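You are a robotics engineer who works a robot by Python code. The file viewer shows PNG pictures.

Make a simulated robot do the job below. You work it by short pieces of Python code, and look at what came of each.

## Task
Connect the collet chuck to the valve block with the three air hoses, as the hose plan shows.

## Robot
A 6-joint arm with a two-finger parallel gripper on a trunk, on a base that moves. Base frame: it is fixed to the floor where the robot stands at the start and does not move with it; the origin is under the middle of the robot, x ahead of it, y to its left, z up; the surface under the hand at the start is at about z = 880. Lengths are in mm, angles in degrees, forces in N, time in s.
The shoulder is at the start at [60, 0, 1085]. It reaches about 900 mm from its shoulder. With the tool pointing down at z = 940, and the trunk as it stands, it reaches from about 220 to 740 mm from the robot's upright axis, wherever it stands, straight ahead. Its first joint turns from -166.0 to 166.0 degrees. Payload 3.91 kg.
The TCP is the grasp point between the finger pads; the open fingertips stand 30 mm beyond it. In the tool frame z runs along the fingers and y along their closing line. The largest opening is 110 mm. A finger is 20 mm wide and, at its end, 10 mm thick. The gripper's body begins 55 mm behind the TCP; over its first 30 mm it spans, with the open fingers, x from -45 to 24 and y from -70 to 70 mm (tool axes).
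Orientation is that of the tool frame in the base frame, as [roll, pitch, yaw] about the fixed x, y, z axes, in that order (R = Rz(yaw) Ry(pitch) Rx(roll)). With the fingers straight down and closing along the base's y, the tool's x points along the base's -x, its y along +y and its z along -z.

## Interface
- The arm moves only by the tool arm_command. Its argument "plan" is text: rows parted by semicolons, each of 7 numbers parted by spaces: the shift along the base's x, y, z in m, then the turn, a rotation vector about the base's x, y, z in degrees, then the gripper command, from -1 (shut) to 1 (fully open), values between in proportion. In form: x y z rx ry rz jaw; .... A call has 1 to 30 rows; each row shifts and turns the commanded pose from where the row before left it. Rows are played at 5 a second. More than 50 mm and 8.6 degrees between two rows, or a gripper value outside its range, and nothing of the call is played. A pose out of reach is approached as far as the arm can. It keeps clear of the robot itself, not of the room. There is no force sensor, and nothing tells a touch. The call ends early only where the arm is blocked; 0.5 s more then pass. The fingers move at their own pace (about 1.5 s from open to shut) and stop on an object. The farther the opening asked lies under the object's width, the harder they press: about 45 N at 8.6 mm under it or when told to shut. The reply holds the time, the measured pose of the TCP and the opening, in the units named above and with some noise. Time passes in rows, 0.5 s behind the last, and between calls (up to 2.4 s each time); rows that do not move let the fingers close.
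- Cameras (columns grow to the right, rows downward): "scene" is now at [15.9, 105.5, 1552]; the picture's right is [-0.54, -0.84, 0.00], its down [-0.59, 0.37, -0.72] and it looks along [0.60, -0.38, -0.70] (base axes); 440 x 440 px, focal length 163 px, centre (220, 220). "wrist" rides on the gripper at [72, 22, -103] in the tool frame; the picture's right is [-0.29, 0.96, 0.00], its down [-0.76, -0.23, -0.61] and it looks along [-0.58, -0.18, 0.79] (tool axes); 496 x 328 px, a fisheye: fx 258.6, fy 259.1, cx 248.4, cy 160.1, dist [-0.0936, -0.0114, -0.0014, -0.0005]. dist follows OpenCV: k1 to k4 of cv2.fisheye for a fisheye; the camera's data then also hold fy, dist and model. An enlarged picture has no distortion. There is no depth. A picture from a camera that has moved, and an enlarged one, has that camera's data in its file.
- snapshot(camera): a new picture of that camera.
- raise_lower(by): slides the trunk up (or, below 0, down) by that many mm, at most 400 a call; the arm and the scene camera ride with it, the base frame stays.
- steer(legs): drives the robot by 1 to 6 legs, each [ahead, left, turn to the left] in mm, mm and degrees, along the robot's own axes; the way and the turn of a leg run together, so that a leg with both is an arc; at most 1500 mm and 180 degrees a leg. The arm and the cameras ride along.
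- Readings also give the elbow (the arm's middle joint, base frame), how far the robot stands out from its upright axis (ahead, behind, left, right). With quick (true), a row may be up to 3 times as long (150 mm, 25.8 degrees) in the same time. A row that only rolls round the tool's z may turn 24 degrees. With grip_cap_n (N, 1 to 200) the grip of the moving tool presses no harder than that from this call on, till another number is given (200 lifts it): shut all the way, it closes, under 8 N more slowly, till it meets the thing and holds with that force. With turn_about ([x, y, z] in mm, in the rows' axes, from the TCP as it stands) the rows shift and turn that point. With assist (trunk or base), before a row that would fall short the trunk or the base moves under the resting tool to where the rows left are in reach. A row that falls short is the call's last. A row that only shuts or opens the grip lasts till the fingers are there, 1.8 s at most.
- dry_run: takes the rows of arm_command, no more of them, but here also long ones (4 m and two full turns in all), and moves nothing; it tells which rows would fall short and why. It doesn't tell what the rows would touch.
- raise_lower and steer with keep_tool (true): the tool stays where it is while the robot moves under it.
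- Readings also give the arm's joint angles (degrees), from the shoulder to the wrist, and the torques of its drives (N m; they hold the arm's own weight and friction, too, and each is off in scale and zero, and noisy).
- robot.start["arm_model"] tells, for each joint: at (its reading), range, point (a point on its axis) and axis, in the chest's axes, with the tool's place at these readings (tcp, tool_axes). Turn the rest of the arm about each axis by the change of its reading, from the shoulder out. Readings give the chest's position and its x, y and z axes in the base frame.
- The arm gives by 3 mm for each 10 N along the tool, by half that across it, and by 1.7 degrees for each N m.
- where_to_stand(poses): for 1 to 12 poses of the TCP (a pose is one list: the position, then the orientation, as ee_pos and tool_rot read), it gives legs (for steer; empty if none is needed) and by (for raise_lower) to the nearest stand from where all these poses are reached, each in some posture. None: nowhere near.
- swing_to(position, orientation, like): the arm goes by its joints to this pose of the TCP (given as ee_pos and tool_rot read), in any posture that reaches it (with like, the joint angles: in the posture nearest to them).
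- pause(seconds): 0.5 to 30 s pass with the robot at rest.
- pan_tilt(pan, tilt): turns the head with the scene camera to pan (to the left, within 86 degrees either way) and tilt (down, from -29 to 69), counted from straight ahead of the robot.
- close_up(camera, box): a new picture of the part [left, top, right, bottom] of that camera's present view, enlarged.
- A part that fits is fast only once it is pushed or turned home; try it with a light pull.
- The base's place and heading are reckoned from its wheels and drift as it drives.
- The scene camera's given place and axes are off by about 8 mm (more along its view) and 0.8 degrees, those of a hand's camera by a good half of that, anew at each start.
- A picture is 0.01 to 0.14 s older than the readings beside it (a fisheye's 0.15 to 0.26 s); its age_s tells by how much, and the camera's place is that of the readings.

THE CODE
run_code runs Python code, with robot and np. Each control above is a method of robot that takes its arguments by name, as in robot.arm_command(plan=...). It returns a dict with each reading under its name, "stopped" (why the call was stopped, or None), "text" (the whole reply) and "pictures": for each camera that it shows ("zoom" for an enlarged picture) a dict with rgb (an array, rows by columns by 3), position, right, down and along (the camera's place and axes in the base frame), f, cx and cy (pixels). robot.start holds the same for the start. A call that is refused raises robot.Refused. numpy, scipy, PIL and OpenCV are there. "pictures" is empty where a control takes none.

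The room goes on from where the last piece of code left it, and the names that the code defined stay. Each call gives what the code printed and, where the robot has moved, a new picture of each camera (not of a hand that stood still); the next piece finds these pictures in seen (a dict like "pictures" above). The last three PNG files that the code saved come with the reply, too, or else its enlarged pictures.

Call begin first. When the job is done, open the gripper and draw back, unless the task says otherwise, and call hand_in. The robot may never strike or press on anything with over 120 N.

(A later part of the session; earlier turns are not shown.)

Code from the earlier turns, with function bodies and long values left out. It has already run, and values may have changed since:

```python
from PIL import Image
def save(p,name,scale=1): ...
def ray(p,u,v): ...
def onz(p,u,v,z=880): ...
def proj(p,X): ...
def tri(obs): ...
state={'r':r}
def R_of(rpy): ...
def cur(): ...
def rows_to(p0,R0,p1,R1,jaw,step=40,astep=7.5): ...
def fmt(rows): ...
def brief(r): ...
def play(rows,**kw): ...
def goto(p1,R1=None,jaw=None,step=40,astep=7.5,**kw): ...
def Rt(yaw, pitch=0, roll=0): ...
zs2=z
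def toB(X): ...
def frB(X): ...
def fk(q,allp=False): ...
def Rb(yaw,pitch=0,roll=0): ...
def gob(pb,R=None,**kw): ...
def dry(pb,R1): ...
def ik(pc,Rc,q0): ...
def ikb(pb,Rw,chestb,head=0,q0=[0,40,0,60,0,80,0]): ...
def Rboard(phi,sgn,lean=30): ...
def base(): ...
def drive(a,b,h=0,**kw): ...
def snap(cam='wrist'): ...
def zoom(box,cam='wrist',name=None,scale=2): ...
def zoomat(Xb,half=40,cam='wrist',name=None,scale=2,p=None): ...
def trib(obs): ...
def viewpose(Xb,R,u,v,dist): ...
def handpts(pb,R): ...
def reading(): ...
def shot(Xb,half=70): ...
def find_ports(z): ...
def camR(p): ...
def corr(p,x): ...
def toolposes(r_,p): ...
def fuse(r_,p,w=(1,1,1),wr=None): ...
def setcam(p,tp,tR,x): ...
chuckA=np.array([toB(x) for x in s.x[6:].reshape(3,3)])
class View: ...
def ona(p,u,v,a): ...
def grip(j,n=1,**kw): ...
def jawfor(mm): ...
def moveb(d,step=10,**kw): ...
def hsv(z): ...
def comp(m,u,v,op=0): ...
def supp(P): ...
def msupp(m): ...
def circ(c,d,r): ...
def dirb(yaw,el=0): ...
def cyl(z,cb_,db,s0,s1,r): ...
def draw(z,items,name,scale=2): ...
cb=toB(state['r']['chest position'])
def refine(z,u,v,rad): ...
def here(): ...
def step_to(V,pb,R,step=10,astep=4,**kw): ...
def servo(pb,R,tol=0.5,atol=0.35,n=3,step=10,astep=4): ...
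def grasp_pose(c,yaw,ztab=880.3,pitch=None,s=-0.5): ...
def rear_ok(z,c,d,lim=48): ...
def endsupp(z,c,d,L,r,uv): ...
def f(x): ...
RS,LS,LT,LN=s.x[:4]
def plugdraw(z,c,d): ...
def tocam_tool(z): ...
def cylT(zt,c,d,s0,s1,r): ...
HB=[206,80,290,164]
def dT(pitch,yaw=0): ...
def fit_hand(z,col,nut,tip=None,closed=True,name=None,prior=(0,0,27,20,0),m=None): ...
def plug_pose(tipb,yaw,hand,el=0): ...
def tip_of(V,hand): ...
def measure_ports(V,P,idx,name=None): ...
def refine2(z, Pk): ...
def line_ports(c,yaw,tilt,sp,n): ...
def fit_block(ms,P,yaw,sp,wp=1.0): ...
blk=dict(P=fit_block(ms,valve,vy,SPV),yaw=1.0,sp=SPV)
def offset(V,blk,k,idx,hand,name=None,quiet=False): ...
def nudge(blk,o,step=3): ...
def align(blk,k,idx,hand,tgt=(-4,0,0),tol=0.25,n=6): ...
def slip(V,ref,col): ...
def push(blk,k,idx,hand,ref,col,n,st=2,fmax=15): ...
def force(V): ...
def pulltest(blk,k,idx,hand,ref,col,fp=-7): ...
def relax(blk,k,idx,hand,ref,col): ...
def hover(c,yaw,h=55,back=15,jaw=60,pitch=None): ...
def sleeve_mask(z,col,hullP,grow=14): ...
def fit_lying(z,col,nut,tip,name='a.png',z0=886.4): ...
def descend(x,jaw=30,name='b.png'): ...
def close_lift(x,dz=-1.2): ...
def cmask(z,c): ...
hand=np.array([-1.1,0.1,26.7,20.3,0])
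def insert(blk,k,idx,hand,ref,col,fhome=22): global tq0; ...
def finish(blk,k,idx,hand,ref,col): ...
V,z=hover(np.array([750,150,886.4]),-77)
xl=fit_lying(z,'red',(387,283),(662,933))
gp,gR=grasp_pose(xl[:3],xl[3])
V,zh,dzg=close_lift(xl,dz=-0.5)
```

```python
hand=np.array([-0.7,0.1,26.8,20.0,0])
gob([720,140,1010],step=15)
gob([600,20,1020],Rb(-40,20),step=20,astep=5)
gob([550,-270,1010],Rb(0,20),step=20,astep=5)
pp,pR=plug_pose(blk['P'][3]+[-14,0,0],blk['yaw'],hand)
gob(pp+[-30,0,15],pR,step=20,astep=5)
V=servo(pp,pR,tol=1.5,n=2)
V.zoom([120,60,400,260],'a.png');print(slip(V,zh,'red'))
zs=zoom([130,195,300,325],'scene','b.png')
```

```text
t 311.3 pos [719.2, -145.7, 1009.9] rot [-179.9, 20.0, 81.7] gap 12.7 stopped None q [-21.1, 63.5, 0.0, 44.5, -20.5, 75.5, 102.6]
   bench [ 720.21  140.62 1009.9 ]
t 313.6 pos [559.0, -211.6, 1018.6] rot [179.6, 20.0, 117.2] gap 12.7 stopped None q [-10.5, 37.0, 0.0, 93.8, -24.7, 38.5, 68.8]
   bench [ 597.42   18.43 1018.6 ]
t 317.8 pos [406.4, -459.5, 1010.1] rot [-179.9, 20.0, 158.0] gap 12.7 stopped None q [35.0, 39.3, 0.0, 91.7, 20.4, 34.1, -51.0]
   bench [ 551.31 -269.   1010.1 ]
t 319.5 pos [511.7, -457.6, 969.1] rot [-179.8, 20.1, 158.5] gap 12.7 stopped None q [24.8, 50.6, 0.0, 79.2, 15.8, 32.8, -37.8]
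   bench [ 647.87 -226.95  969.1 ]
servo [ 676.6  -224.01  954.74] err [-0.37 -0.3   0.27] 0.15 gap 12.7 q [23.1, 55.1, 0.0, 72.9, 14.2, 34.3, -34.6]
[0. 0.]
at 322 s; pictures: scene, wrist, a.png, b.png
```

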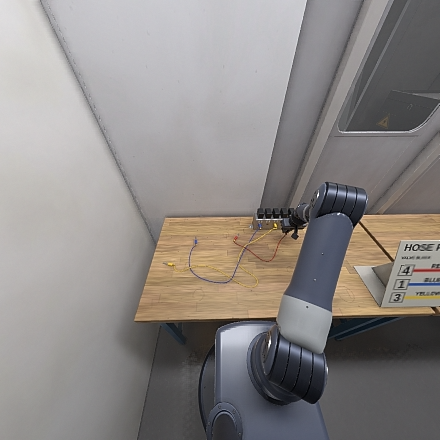

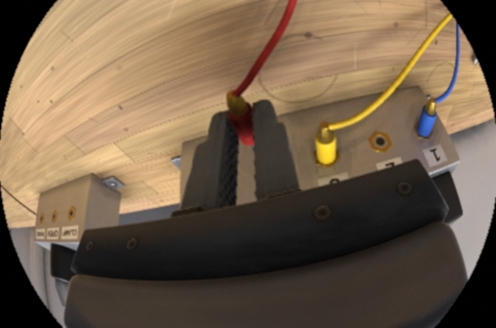

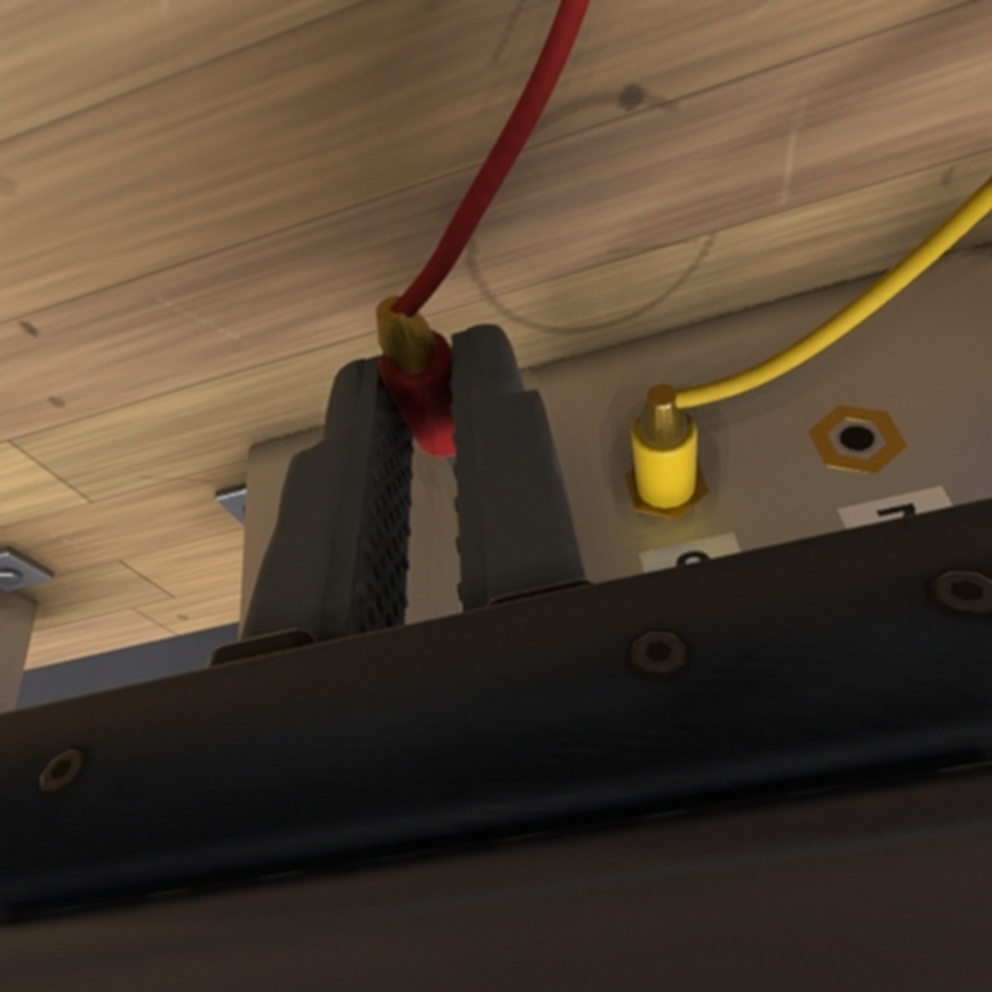

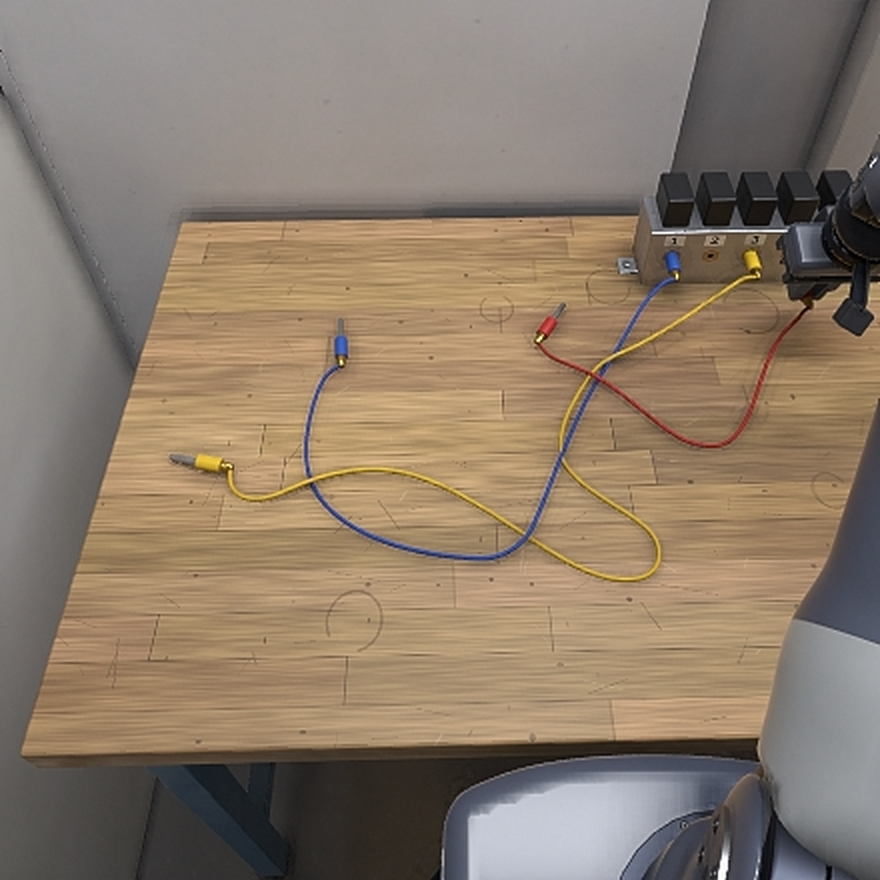

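```python
blk['P']=blk['P']+np.array([0.2,0.2,0.5])
V,o,ok=insert(blk,3,[1],hand,zh,'red');print(ok)
V.zoom([206,90,290,174],'a.png',1)
```

```text
tip-port (in,left,up) [-6.26  1.34  0.3 ] axis yaw/el [-0.06  0.02] tq [0.1, -21.68, 0.17, -5.74, 0.14, -0.31, -0.02] gap 12.7 |  [-0.01 -0.34 -0.27] yaw 1.0 tilt 0.08 res 0.0
tip-port (in,left,up) [-4.45 -0.47 -0.26] axis yaw/el [-0.09 -0.05] tq [0.3, -21.42, 0.21, -5.83, 0.14, -0.3, 0.04] gap 12.7 |  [-0.34  0.1  -0.47] yaw 1.01 tilt 0.09 res 0.0
tip-port (in,left,up) [-1.9  -0.72 -0.08] axis yaw/el [-0.03  0.  ] tq [0.16, -21.75, -0.15, -6.05, 0.16, -0.33, 0.0] gap 12.7 |  [-0.04  0.07 -0.01] yaw 1.0 tilt 0.08 res 0.0
      F~0.1
tip-port (in,left,up) [-0.28  0.    0.19] axis yaw/el [-0.06 -0.  ] tq [0.15, -21.73, -0.04, -5.84, 0.16, -0.31, -0.01] gap 12.7 |  [-0.32 -0.23 -0.65] yaw 1.01 tilt 0.09 res 0.0
      F~0.0
tip-port (in,left,up) [2.06 0.05 0.15] axis yaw/el [-0.02 -0.04] tq [0.03, -21.85, 0.1, -5.85, 0.14, -0.31, -0.02] gap 12.7 |  [-0.24 -0.29 -0.57] yaw 1.01 tilt 0.09 res 0.0
      F~0.0
tip-port (in,left,up) [ 3.94 -0.11  0.24] axis yaw/el [-0.03 -0.07] tq [0.06, -21.99, -0.05, -5.82, 0.12, -0.31, 0.01] gap 12.7 |  [-0.41 -0.05 -0.64] yaw 1.01 tilt 0.09 res 0.0
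      F~0.0
tip-port (in,left,up) [ 5.46  0.09 -0.03] axis yaw/el [-0.25  0.08] tq [-1.17, -20.75, 0.1, -5.51, 0.23, -0.11, -0.03] gap 12.7 |  [-0.1  -0.32 -0.39] yaw 1.0 tilt 0.08 res 0.0
      F~-0.9
tip-port (in,left,up) [ 8.58 -0.    0.13] axis yaw/el [-0.11  0.13] tq [-0.71, -20.87, 0.04, -5.32, 0.26, -0.21, -0.05] gap 12.7 |  [-0.03 -0.2  -0.18] yaw 1.0 tilt 0.08 res 0.0
      F~-0.4 slip [ 0.1 -0.1] None
tip-port (in,left,up) [10.49  0.16 -0.1 ] axis yaw/el [-0.07 -0.28] tq [-0.79, -22.45, -0.03, -7.25, 0.38, -1.0, -0.04] gap 12.7 |  [-0.28 -0.37 -0.67] yaw 1.01 tilt 0.09 res 0.0
      F~3.2 slip [0.1 0. ] None
tip-port (in,left,up) [13.16  0.03  0.12] axis yaw/el [-0.21 -0.27] tq [-1.77, -22.27, -0.09, -6.95, 0.55, -0.73, -0.07] gap 12.7 |  [-0.34 -0.17 -0.59] yaw 1.01 tilt 0.09 res 0.0
      F~2.0 slip [0.1 0. ] None
tip-port (in,left,up) [15.76 -0.15  0.29] axis yaw/el [ 0.01 -0.29] tq [-0.65, -22.92, 0.15, -7.72, 0.41, -1.15, 0.02] gap 12.7 |  [-0.15  0.14 -0.1 ] yaw 1.0 tilt 0.08 res 0.0
      F~3.9 slip [ 0.1 -0.1] None
tip-port (in,left,up) [17.23  0.11 -0.04] axis yaw/el [-0.08 -0.29] tq [-2.14, -21.94, 0.06, -7.73, 0.63, -1.32, 0.01] gap 12.7 |  [-0.26 -0.11 -0.43] yaw 1.01 tilt 0.08 res 0.0
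      F~4.7 slip [0.1 0. ] None
tip-port (in,left,up) [18.48  0.19 -0.15] axis yaw/el [ 0.01 -0.62] tq [-2.32, -23.21, 0.18, -9.52, 0.88, -2.26, 0.02] gap 12.7 |  [-0.2   0.53  0.13] yaw 1.01 tilt 0.07 res 0.0
      F~9.0 slip [0.1 0. ] None
tip-port (in,left,up) [22.04  0.04  0.05] axis yaw/el [ 0.01 -0.61] tq [-1.98, -23.58, 0.03, -9.49, 0.82, -2.2, 0.02] gap 12.7 |  [-0.22  0.27 -0.08] yaw 1.01 tilt 0.08 res 0.0
      F~8.7 slip [0.21 0.  ] None
tip-port (in,left,up) [25.16  0.03 -0.16] axis yaw/el [-0.1  -0.63] tq [-2.25, -23.81, 0.11, -9.64, 0.81, -2.19, 0.02] gap 12.7 |  [-0.08  0.15  0.01] yaw 1.0 tilt 0.08 res 0.0
      F~8.7 slip [0.31 0.  ] None
tip-port (in,left,up) [29.19  0.25 -0.45] axis yaw/el [-0.03 -0.63] tq [-2.42, -24.31, 0.14, -10.13, 0.91, -2.43, 0.02] gap 12.7 |  [-0.22  0.28 -0.07] yaw 1.01 tilt 0.08 res 0.0
      F~9.8 slip [0. 0.] None
tip-port (in,left,up) [28.89  0.05 -0.13] axis yaw/el [-0.02 -0.79] tq [-3.37, -24.46, 0.16, -11.62, 1.22, -3.19, 0.0] gap 12.7 |  [-0.05  0.12  0.03] yaw 1.0 tilt 0.08 res 0.0
      F~13.3 slip [0. 0.] None
tip-port (in,left,up) [28.65 -0.11  0.  ] axis yaw/el [ 0.05 -1.08] tq [-5.08, -25.13, 0.18, -13.62, 1.66, -4.26, 0.04] gap 12.7 |  [-0.24  0.16 -0.17] yaw 1.01 tilt 0.08 res 0.0
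      F~18.2 slip [ 0.  -0.1] None
tip-port (in,left,up) [28.48 -0.23  0.01] axis yaw/el [ 0.05 -1.34] tq [-5.87, -25.74, 0.1, -15.23, 1.96, -5.18, -0.02] gap 12.7 |  [-0.16 -0.23 -0.35] yaw 1.0 tilt 0.08 res 0.0
      F~22.4 slip [ 0.  -0.1] None
True
at 343 s; pictures: scene, wrist, a.png
```

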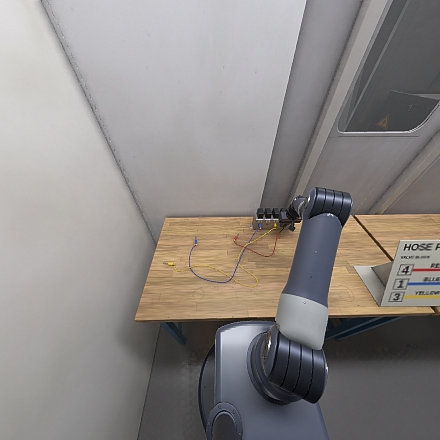

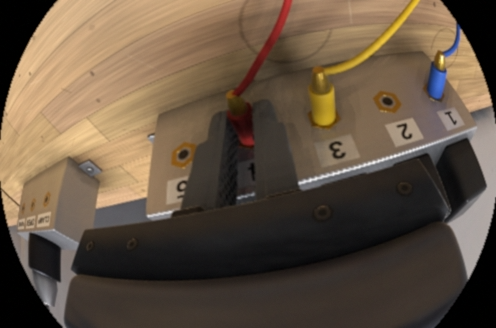

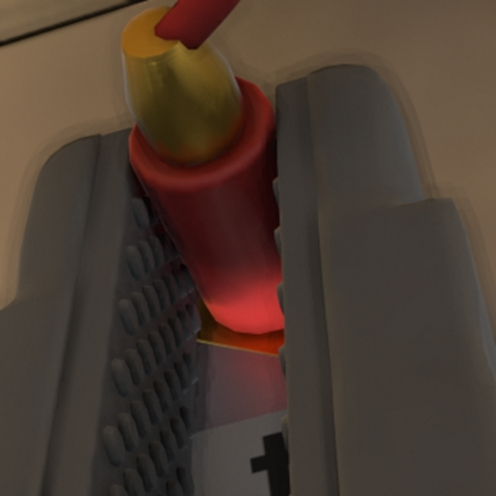

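```python
finish(blk,3,[1,4],hand,zh,'red')
gob([620,-200,1080],Rb(0,20),jaw=1,step=25)
drive(62,-170,0)
cb=toB(state['r']['chest position']);print(cb)
chuckG=chuckA+np.array([-3,0,0])
vv=[]
for yw,pt,rl,u,v,d in [(0,20,0,248,100,260),(-25,22,0,248,80,280),(-5,25,0,248,100,215)]:
    R=Rb(yw,pt,rl);pb=viewpose(chuckG[1],R,u,v,d);H=handpts(pb,R);q,e=ikb(pb,R,cb);print(H[:,0].max(),q.round(0),round(e,1))
    assert H[:,0].max()<735 and e<0.5
    gob(pb,R,step=30);V=View();z=V.at(chuckG[1],85);vv.append((V,z));print(find_ports(z))
save(z,'a.png',2)
```

```text
tip-port (in,left,up) [29.07  0.1  -0.29] axis yaw/el [ 0.13 -0.18] tq [0.9, -21.91, -0.19, -6.91, 0.05, -0.88, 0.03] gap 12.7 |  [-0.58 -0.37  1.02] yaw 0.98 tilt 0.08 res 0.01
      F~2.7
tip-port (in,left,up) [29.04  0.06 -0.21] axis yaw/el [0.1 0.3] tq [3.56, -22.21, 0.16, -4.18, -0.65, 0.62, 0.05] gap 12.7 |  [ 0.09 -0.28 -0.53] yaw 0.95 tilt 0.04 res 0.0
   light pull F~-4.2 depth 29.04
tip-port (in,left,up) [29.03  0.07 -0.46] axis yaw/el [ 0.19 -0.85] tq [-2.12, -23.5, 0.05, -11.48, 0.83, -3.49, 0.04] gap 12.7 |  [-0.12 -0.77  0.95] yaw 1.03 tilt 0.12 res 0.01
   reseat F~14.6 depth 29.03
tip-port (in,left,up) [28.99  0.06 -0.33] axis yaw/el [ 0.13 -0.3 ] tq [0.6, -22.82, 0.23, -6.61, 0.08, -0.52, -0.01] gap 12.7 |  [ 0.67  0.11 -0.29] yaw 1.04 tilt 0.09 res 0.0
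      F~1.0
t 356.9 pos [580.5, -482.6, 955.8] rot [179.9, 19.5, 158.6] gap 30.4 stopped None q [21.4, 60.2, 0.0, 62.0, 11.8, 40.2, -30.4]
t 358.8 pos [567.9, -477.6, 999.4] rot [179.9, 19.6, 158.6] gap 30.4 stopped None q [21.9, 54.4, 0.0, 64.6, 11.3, 43.4, -30.1]
   bench [ 707.44 -223.92  999.4 ] tq [0.04, -22.11, -0.03, -6.14, 0.17, -0.22, -0.04]
t 360.3 pos [497.4, -420.8, 1079.6] rot [180.0, 20.2, 157.6] gap 109.7 stopped None q [23.1, 35.2, 0.0, 83.4, 11.6, 43.2, -30.5]
   bench [ 620.57 -198.42 1079.6 ]
t 361.9 pos [440.5, -562.8, 1080.4] rot [180.0, 20.2, 157.7] gap 109.7 stopped None q [23.1, 35.3, 0.0, 83.3, 11.6, 43.3, -30.5]
   base [  54.55 -171.15   -0.1 ] tcp [ 622.34 -351.39 1080.4 ]
[  62.61 -169.44 1146.2 ]
694.0533634847264 [ 35.  55.   0.  55.  14.  55. -42.] 0.0
t 363.6 pos [425.4, -724.7, 1045.4] rot [179.9, 20.1, 157.7] gap 109.7 stopped None q [35.4, 54.7, 0.0, 55.0, 14.4, 54.6, -42.4]
   bench [ 670.35 -506.74 1045.4 ]
[(401.60024264482865, 247.13355171367905, 193.48591549295776), (275.67823948167165, 285.8270249666745, 169.8984917404836), (159.33636809078982, 321.58335309086885, 151.35645933014354)]
725.4584799087124 [30. 49.  0. 62.  2. 48. -6.] 0.0
t 365.4 pos [440.4, -704.1, 1073.8] rot [179.8, 21.9, 132.3] gap 109.7 stopped None q [30.0, 48.9, 0.0, 61.0, 2.8, 48.2, -6.4]
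   bench [ 676.32 -481.97 1073.8 ]
[(362.4954254540854, 183.47706744997086, 165.9840219128053), (264.2025612993909, 263.46962361393093, 118.57407407407408), (184.78659866913932, 328.136440493073, 88.57004830917874)]
721.9233916998181 [ 34.  59.   0.  56.  17.  45. -39.] 0.0
t 367.3 pos [446.5, -737.6, 1010.3] rot [-179.9, 25.3, 152.3] gap 109.7 stopped None q [34.4, 58.4, 0.0, 55.9, 17.2, 44.7, -39.2]
   bench [ 694.78 -510.59 1010.3 ]
[(426.87184849873944, 226.36018794407516, 335.6153846153846), (274.2788269234173, 284.5433532149873, 259.1788990825688), (141.4651996078829, 335.206762893103, 220.76865671641792)]
at 368 s; pictures: scene, wrist, c.png, a.png
```

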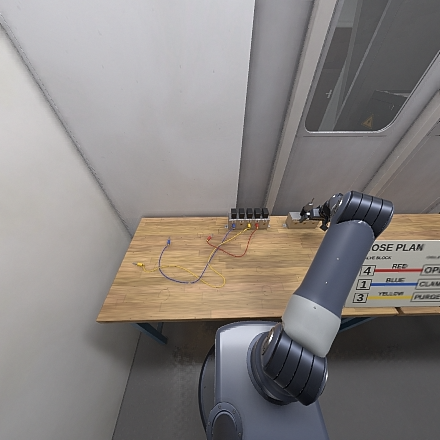

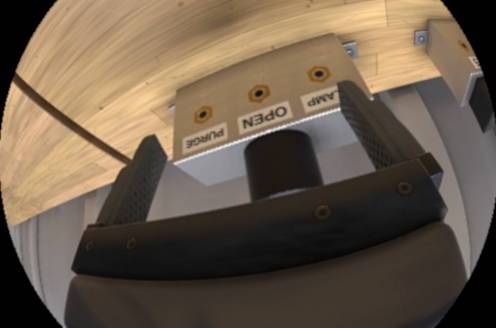

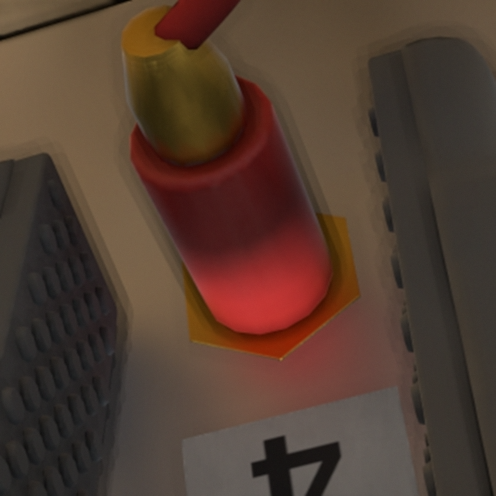

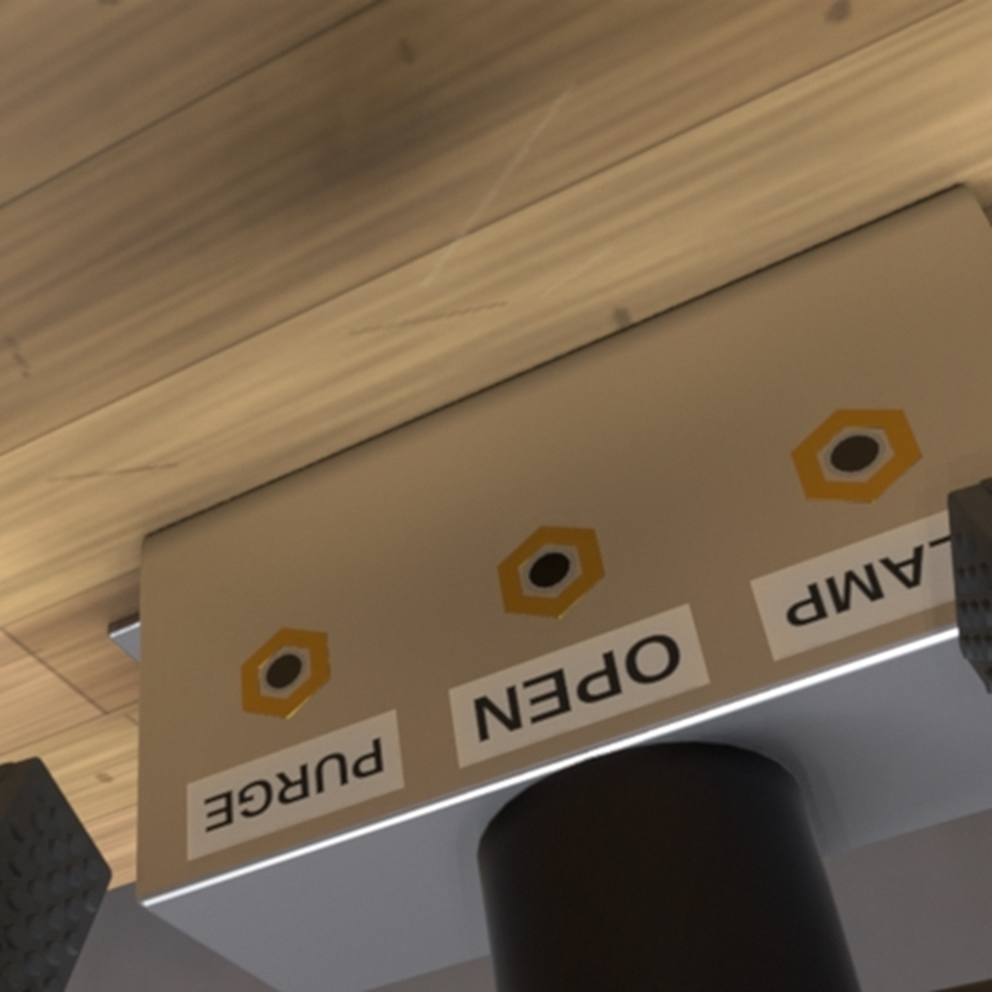

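```python
P=[]
for k in range(3):
    X,res_=trib([(z,*(np.array(sorted([(u,v) for u,v,_ in find_ports(z)],reverse=True))[k]+0.5)) for V,z in vv]);P.append(X);print(X,res_)
P=np.array(P);cy=np.degrees(np.arctan2(P[2,0]-P[0,0],P[0,1]-P[2,1]));print(cy,np.linalg.norm(P[0]-P[2])/2)
for n,uv in [('top back L',(476,319)),('top front L',(480,381))]: print(n,toB(onz(zs2,uv[0]/2,uv[1]/2,958)))
for n,uv in [('port',(627,437))]: print(n,ona(zs2,uv[0]/2,uv[1]/2,750))
for n,uv in [('rim L',(586,277)),('rim R',(695,277)),('cone L',(600,268)),('cone R',(685,268)),('conetop L',(627,208)),('conetop R',(677,208)),('pin',(660,144))]: print(n,ona(zs2,uv[0]/2,uv[1]/2,780))
chk=dict(P=line_ports(P.mean(0),cy,np.degrees((P[2,2]-P[0,2])/104),52.0,3),yaw=cy,sp=52.0)
gob([620,-400,1080],Rb(0,20),step=30)
zs=zoom([80,195,290,330],'scene','b.png')
for n,uv in [('y tip',(135,263)),('y rear',(145,266))]: print(n,toB(onz(seen['scene'],*uv,887)))
```

```text
[ 744.85 -455.97  931.96] [0.5  0.18 0.45]
[ 745.37 -507.24  932.47] [0.45 0.23 0.45]
[ 746.03 -558.35  932.83] [0.39 0.28 0.42]
0.6629799705975569 51.19696470902356
top back L [ 807.41 -445.55  958.  ]
top front L [ 751.63 -444.63  958.  ]
port [ 750.   -527.28  920.92]
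rim L [ 780.   -499.27 1004.94]
rim R [ 780.   -556.65 1005.07]
cone L [ 780.   -506.04 1010.6 ]
cone R [ 780.  -550.6 1010.7]
conetop L [ 780.   -515.93 1047.05]
conetop R [ 780.   -541.42 1047.1 ]
pin [ 780.   -527.98 1083.8 ]
t 369.6 pos [419.1, -605.4, 1080.2] rot [-179.8, 19.9, 157.5] gap 109.7 stopped None q [28.1, 37.7, 0.0, 79.1, 12.5, 46.1, -35.5]
   bench [ 618.87 -398.93 1080.2 ]
y tip [512.28 405.7  887.  ]
y rear [495.85 350.71 887.  ]
at 370 s; pictures: scene, wrist, b.png
```

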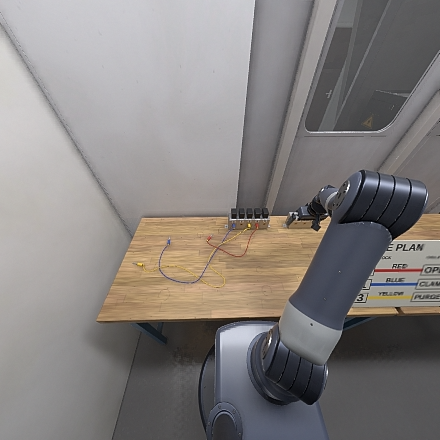

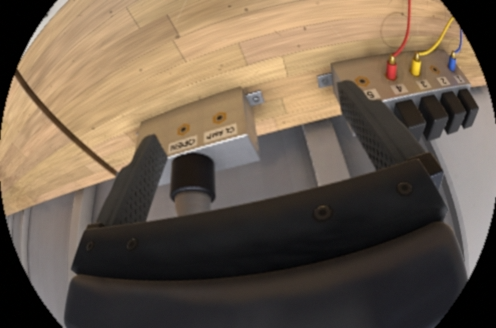

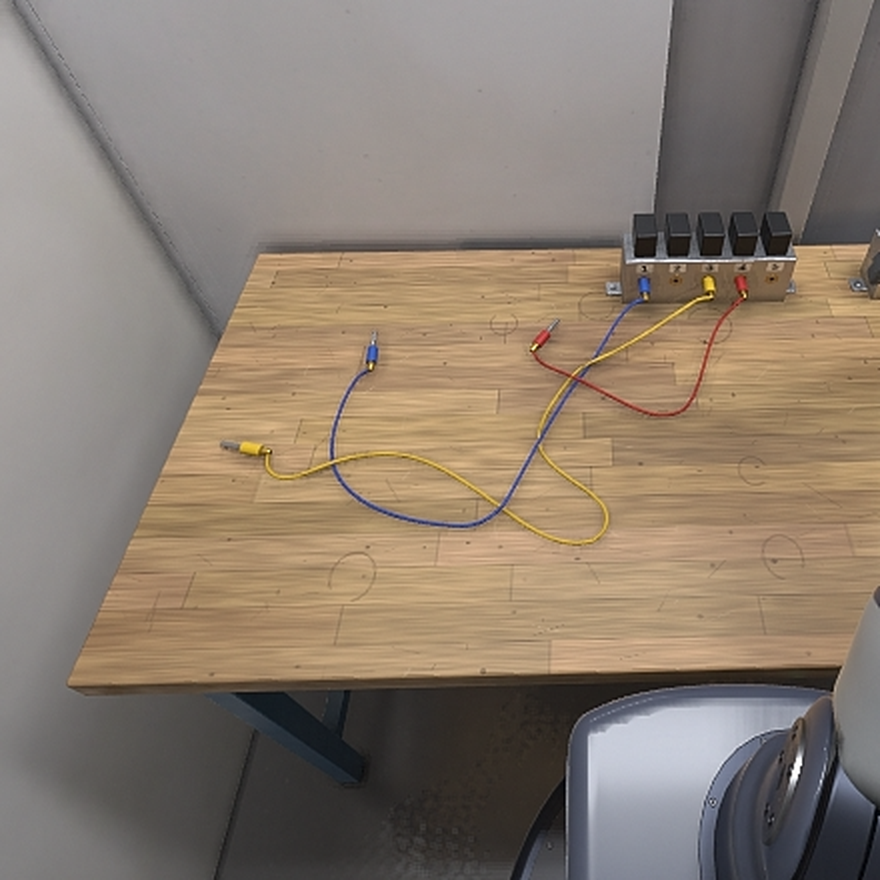

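```python
ms=[]
for V_,z_ in vv:
    d=np.array(sorted([(u,v) for u,v,_ in find_ports(z_)],reverse=True))+0.5
    Q=fit_block([(k,z_,*d[k]) for k in range(3)],chk['P'],0.7,51.95,wp=0.2);ms.append(Q);print(Q[1])
chk=dict(P=line_ports(np.mean([Q[1] for Q in ms],0),0.7,0.1,51.95,3),yaw=0.7,sp=51.95);print(chk)
def from_scene(z,tip,rear):
    A=toB(onz(z,rear[0]/2,rear[1]/2,887));B=toB(onz(z,tip[0]/2,tip[1]/2,887));d=(B-A)/np.linalg.norm(B-A)
    c=A+LN*d+[3,10,0];c[2]=886.4;yaw=np.degrees(np.arctan2(d[1],d[0]));print(c,yaw,np.linalg.norm(B-A));return c,yaw
c,yw=from_scene(zs,(558,320),(533,351))
gob([600,-50,1060],Rb(-10,20),step=35)
V,z=hover(c,yw)
```

```text
block shift [ 2.42  0.15 -2.42] yaw 0.73 tilt 0.43 res 0.04
[ 747.83 -507.03  930.  ]
block shift [ 2.19 -1.32 -2.73] yaw 0.76 tilt 0.45 res 0.04
[ 747.6  -508.51  929.69]
block shift [ 2.18 -0.8  -2.42] yaw 0.7 tilt 0.38 res 0.05
[ 747.6  -507.99  930.  ]
{'P': array([[ 747.04, -455.9 ,  929.8 ],
       [ 747.68, -507.84,  929.9 ],
       [ 748.31, -559.79,  929.99]]), 'yaw': 0.7, 'sp': 51.95}
[671.22  52.36 886.4 ] -30.534635858414077 62.05056763082088
t 373.0 pos [536.5, -278.9, 1060.1] rot [179.8, 19.7, 147.5] gap 109.7 stopped None q [-17.3, 32.7, 0.0, 91.8, -14.1, 38.6, 37.0]
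   bench [ 602.39  -52.36 1060.1 ]
t 374.3 pos [623.6, -185.7, 965.8] rot [-179.4, 20.1, 127.0] gap 59.3 stopped None q [-30.3, 55.1, 0.0, 70.2, -24.3, 47.5, 76.2]
   bench [647.2   67.08 965.8 ]
at 375 s; pictures: scene, wrist, a.png
```

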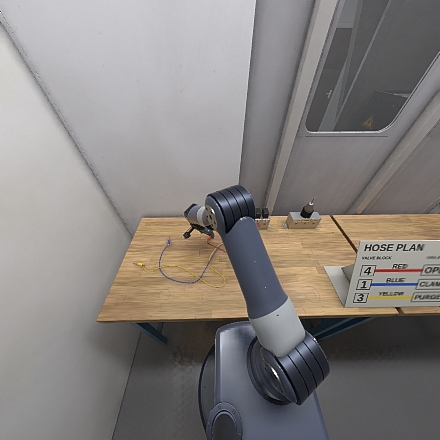

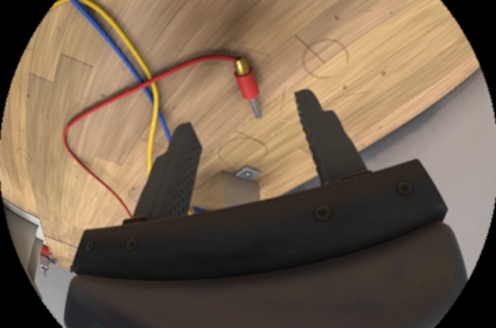

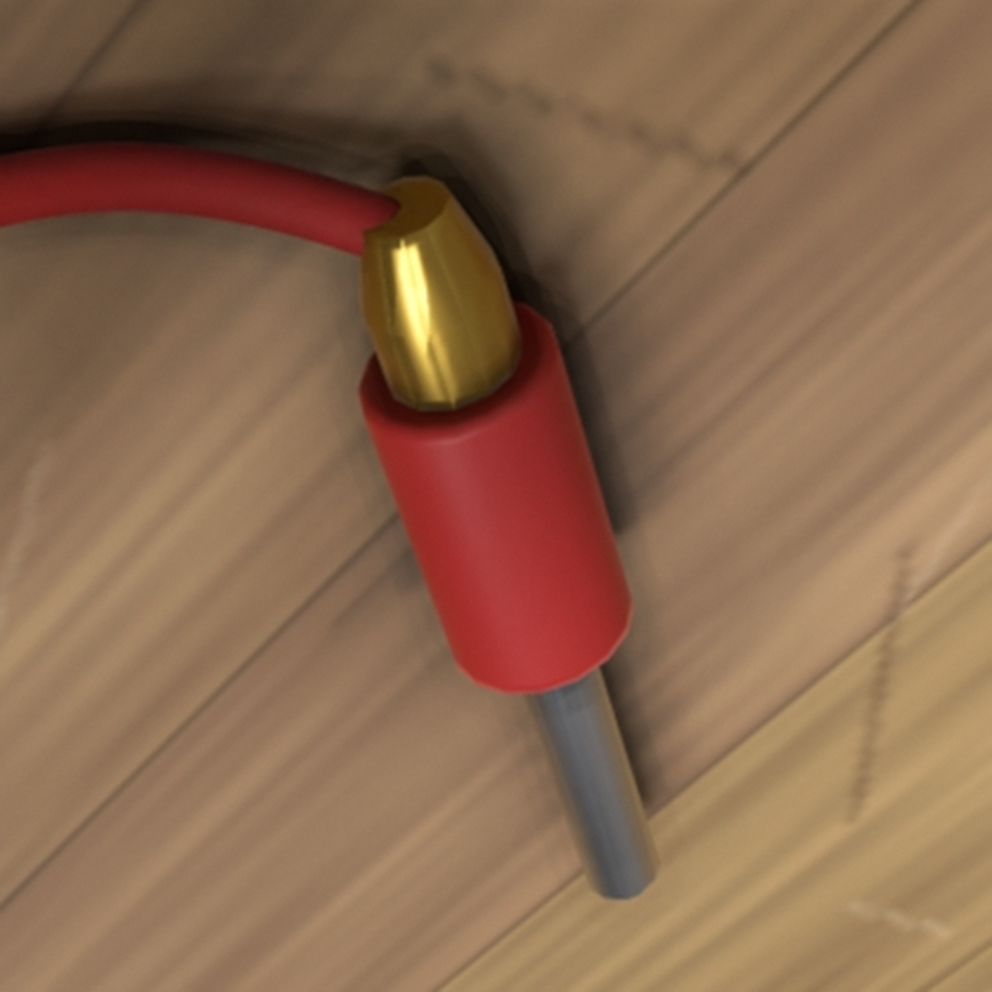

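```python
xl=fit_lying(z,'red',(405,208),(630,897),name='c.png')
V,zg=descend(xl)
```

```text
lying [669.71  54.25 886.46 -32.23  -0.18] rms 0.22
t 375.6 pos [623.3, -185.4, 965.9] rot [-179.8, 20.5, 127.3] gap 30.6 stopped None q [-30.4, 54.9, 0.0, 70.7, -24.9, 46.8, 76.7]
servo [660.92  60.55 926.69] err [0.31 0.56 0.52] 0.04 gap 30.6 q [-29.0, 60.6, 0.0, 67.5, -25.2, 44.7, 78.2]
servo [660.63  60.27 912.8 ] err [0.02 0.28 0.63] 0.05 gap 30.6 q [-29.0, 62.1, 0.0, 67.3, -25.7, 43.6, 79.0]
plug in tool [-1.23 -0.23 28.48] [-0.04, -22.02, 0.07, -5.21, -0.31, -0.06, 0.0]
at 382 s; pictures: scene, wrist, c.png, b.png
```

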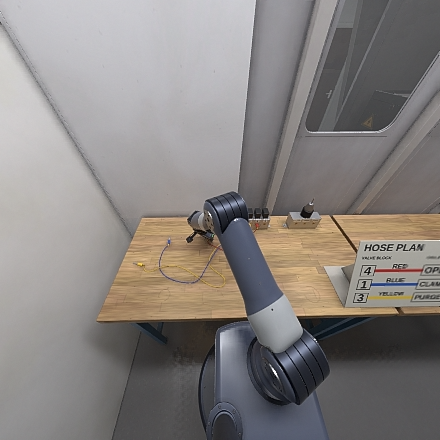

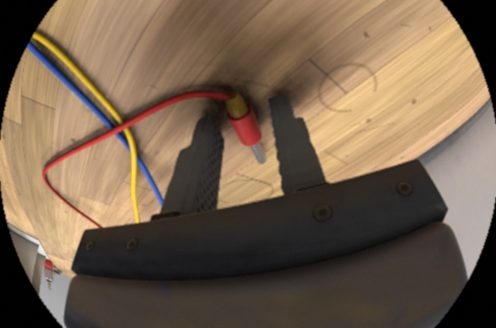

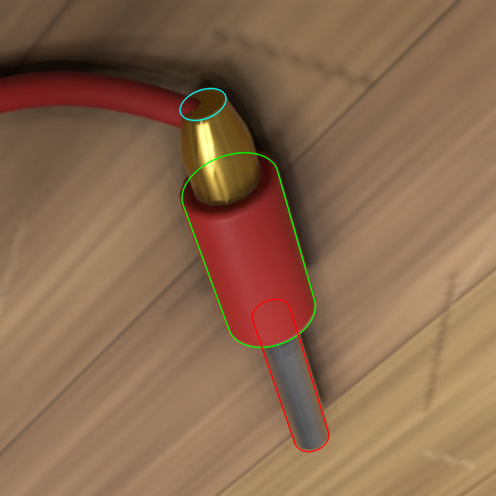

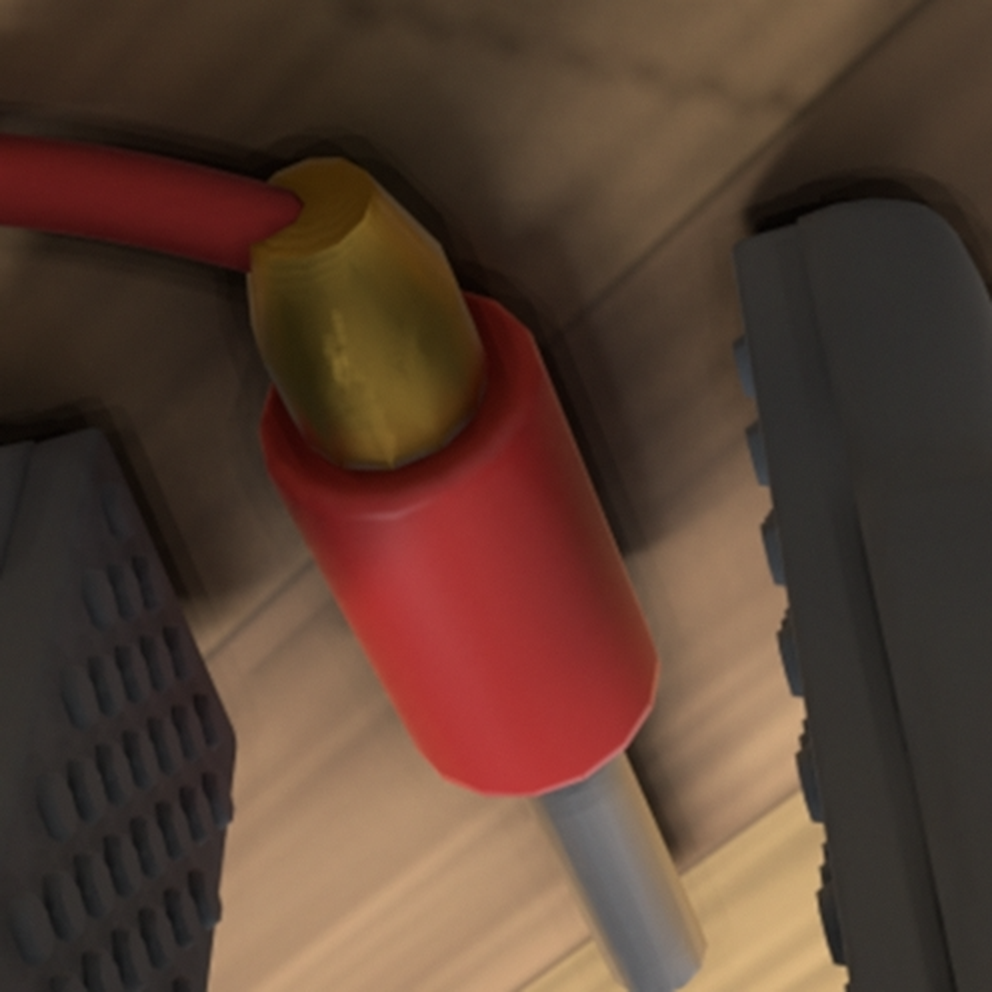

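```python
V,zh,dzg=close_lift(xl,dz=-1.1)
```

```text
t 382.4 pos [633.7, -196.3, 912.2] rot [-179.9, 20.0, 125.3] gap 30.6 stopped None q [-28.9, 62.2, 0.0, 67.4, -25.8, 43.4, 79.0]
   bench [660.58  61.15 912.2 ] tq [0.39, -22.0, -0.01, -4.87, -0.29, -0.1, -0.01]
t 383.4 pos [633.6, -196.5, 912.2] rot [179.9, 20.1, 125.2] gap 12.4 stopped None q [-29.0, 62.2, 0.0, 67.5, -26.0, 43.2, 79.2]
at grip [660.16  59.99 912.04] plug below tcp 25.575867675591326 [-0.45, -20.74, -0.02, -4.96, -0.05, -0.35, -0.01]
t 385.6 pos [632.5, -197.3, 955.7] rot [179.8, 20.0, 125.2] gap 12.4 stopped None q [-29.0, 57.3, 0.0, 68.1, -24.1, 47.0, 76.6]
   bench [659.86  59.77 955.7 ] tq [0.23, -21.73, -0.03, -5.85, -0.18, 0.0, -0.03]
at 386 s; pictures: scene, wrist, a.png
```

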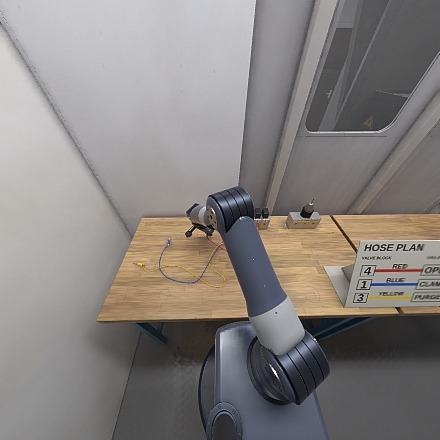

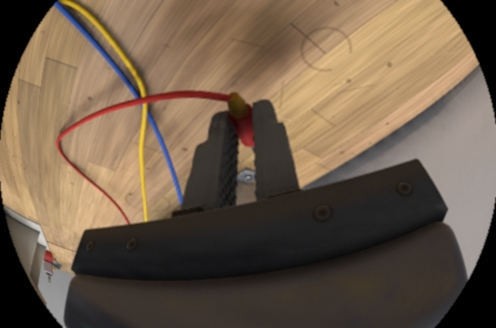

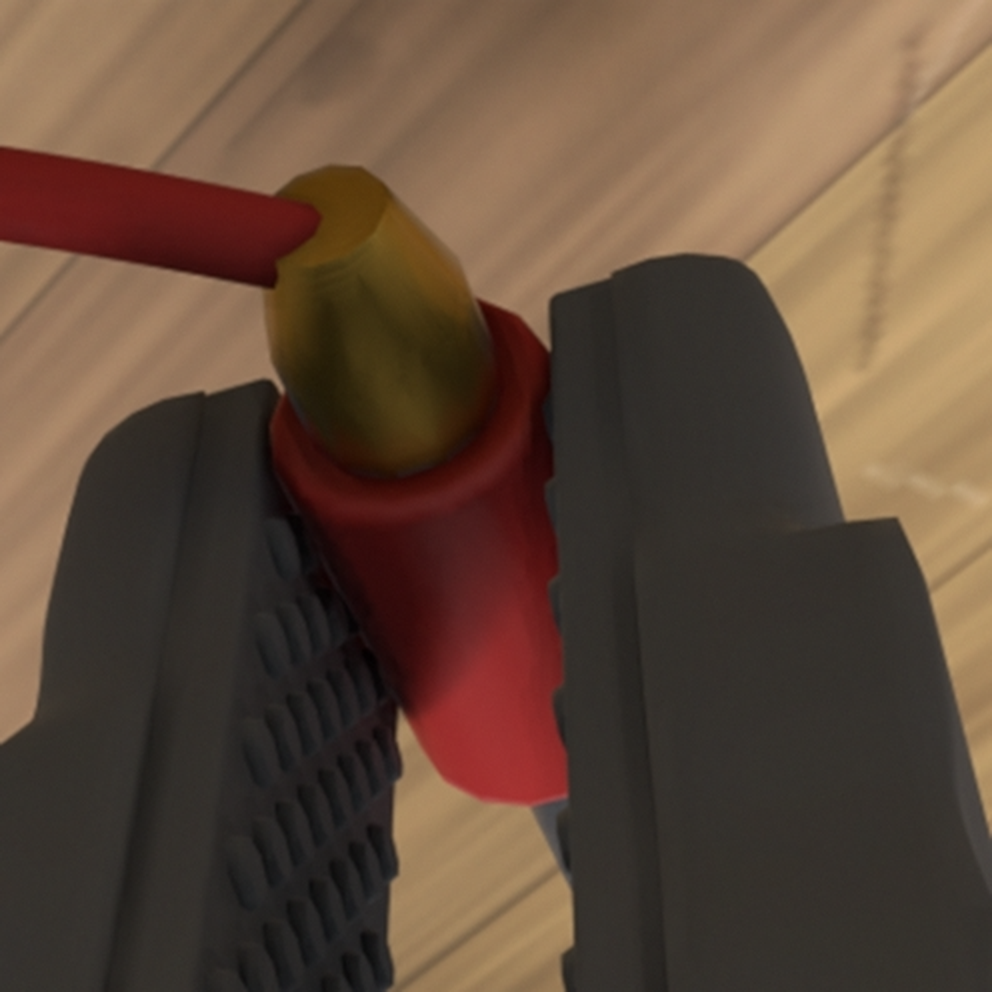

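```python
hand=np.array([-1.6,0.1,26.85,20.1,0])
gob([590,20,1010],Rb(-20,20),step=20)
gob([510,-190,1000],Rb(0,20),step=20)
gob([590,-400,990],Rb(0,20),step=20)
pp,pR=plug_pose(chk['P'][1]+[-14,16,0],chk['yaw'],hand)
gob(pp+[-20,0,10],pR,step=20)
V=servo(pp,pR,tol=1.5,n=2)
o=offset(V,chk,1,[0,1],hand,'a.png');print(slip(V,zh,'red'))
zs=zoom([140,185,350,330],'scene','b.png')
```

```text
t 387.5 pos [553.5, -205.9, 1009.0] rot [180.0, 19.9, 137.1] gap 12.4 stopped None q [-28.0, 41.0, 0.0, 88.7, -23.6, 39.2, 65.3]
   bench [ 590.16   21.59 1009.  ]
t 390.3 pos [397.5, -371.5, 1002.1] rot [179.7, 19.9, 157.5] gap 12.4 stopped None q [4.2, 27.5, 0.0, 115.9, 6.0, 16.9, -9.6]
   bench [ 509.41 -191.1  1002.1 ]
t 393.9 pos [393.0, -596.3, 989.0] rot [-179.9, 20.3, 157.5] gap 12.4 stopped None q [30.1, 43.9, 0.0, 88.0, 19.2, 31.7, -45.2]
   bench [ 591.28 -400.51  989.  ]
t 395.7 pos [424.2, -710.7, 964.2] rot [179.7, 20.0, 158.1] gap 12.4 stopped None q [34.6, 59.8, 0.0, 60.9, 16.7, 44.0, -45.7]
   bench [ 663.88 -494.27  964.2 ]
servo [ 683.54 -492.66  953.47] err [ 0.63 -0.1  -1.09] 0.43 gap 12.4 q [33.4, 62.8, 0.0, 56.9, 15.9, 44.1, -44.0]
tip-port (in,left,up) [-12.23  15.08  -0.3 ] axis yaw/el [-0.04  0.31] tq [0.05, -23.34, -0.02, -6.27, 0.21, -0.27, 0.0] gap 12.4 |  [-0.82  0.81 -0.52] yaw 0.75 tilt 0.14 res 0.01
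[-0.1 -5.5]
at 399 s; pictures: scene, wrist, a.png, b.png
```

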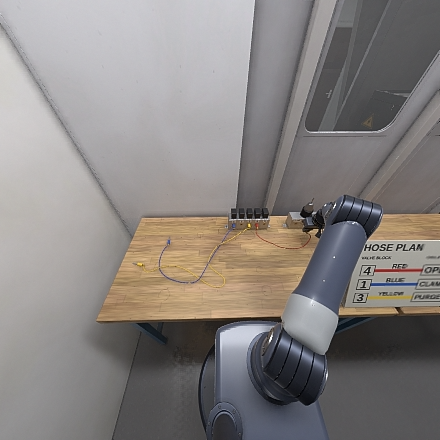

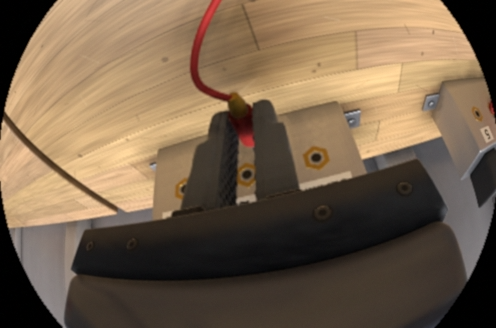

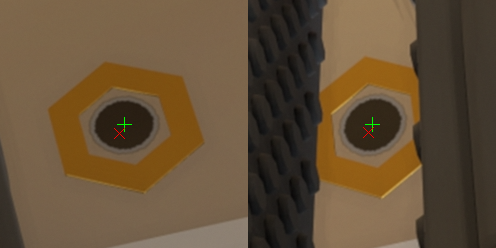

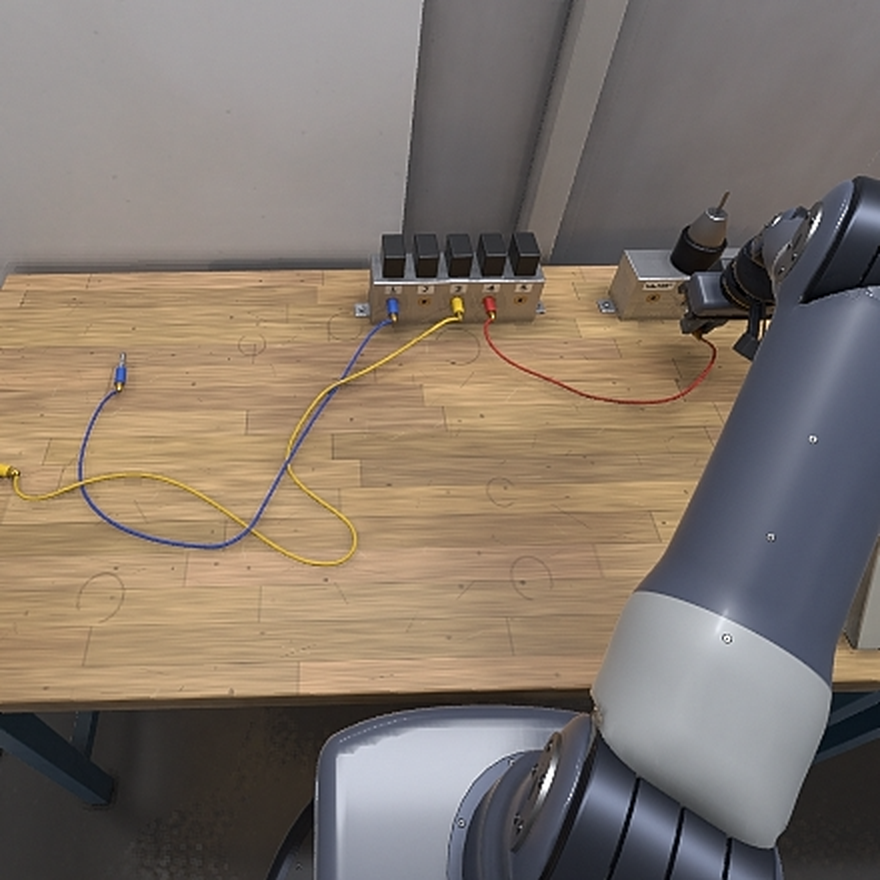

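```python
zh2=V.zoom(HB)
A=np.concatenate([zh['rgb'],zh2['rgb']],1);M=np.concatenate([comp(cmask(zz,'red'),225,300,5) for zz in (zh,zh2)],1)
Image.fromarray(np.concatenate([A,np.repeat(M[...,None]*255,3,2).astype(np.uint8)],0)).save('a.png')
```

```text
at 399 s; pictures: a.png
```

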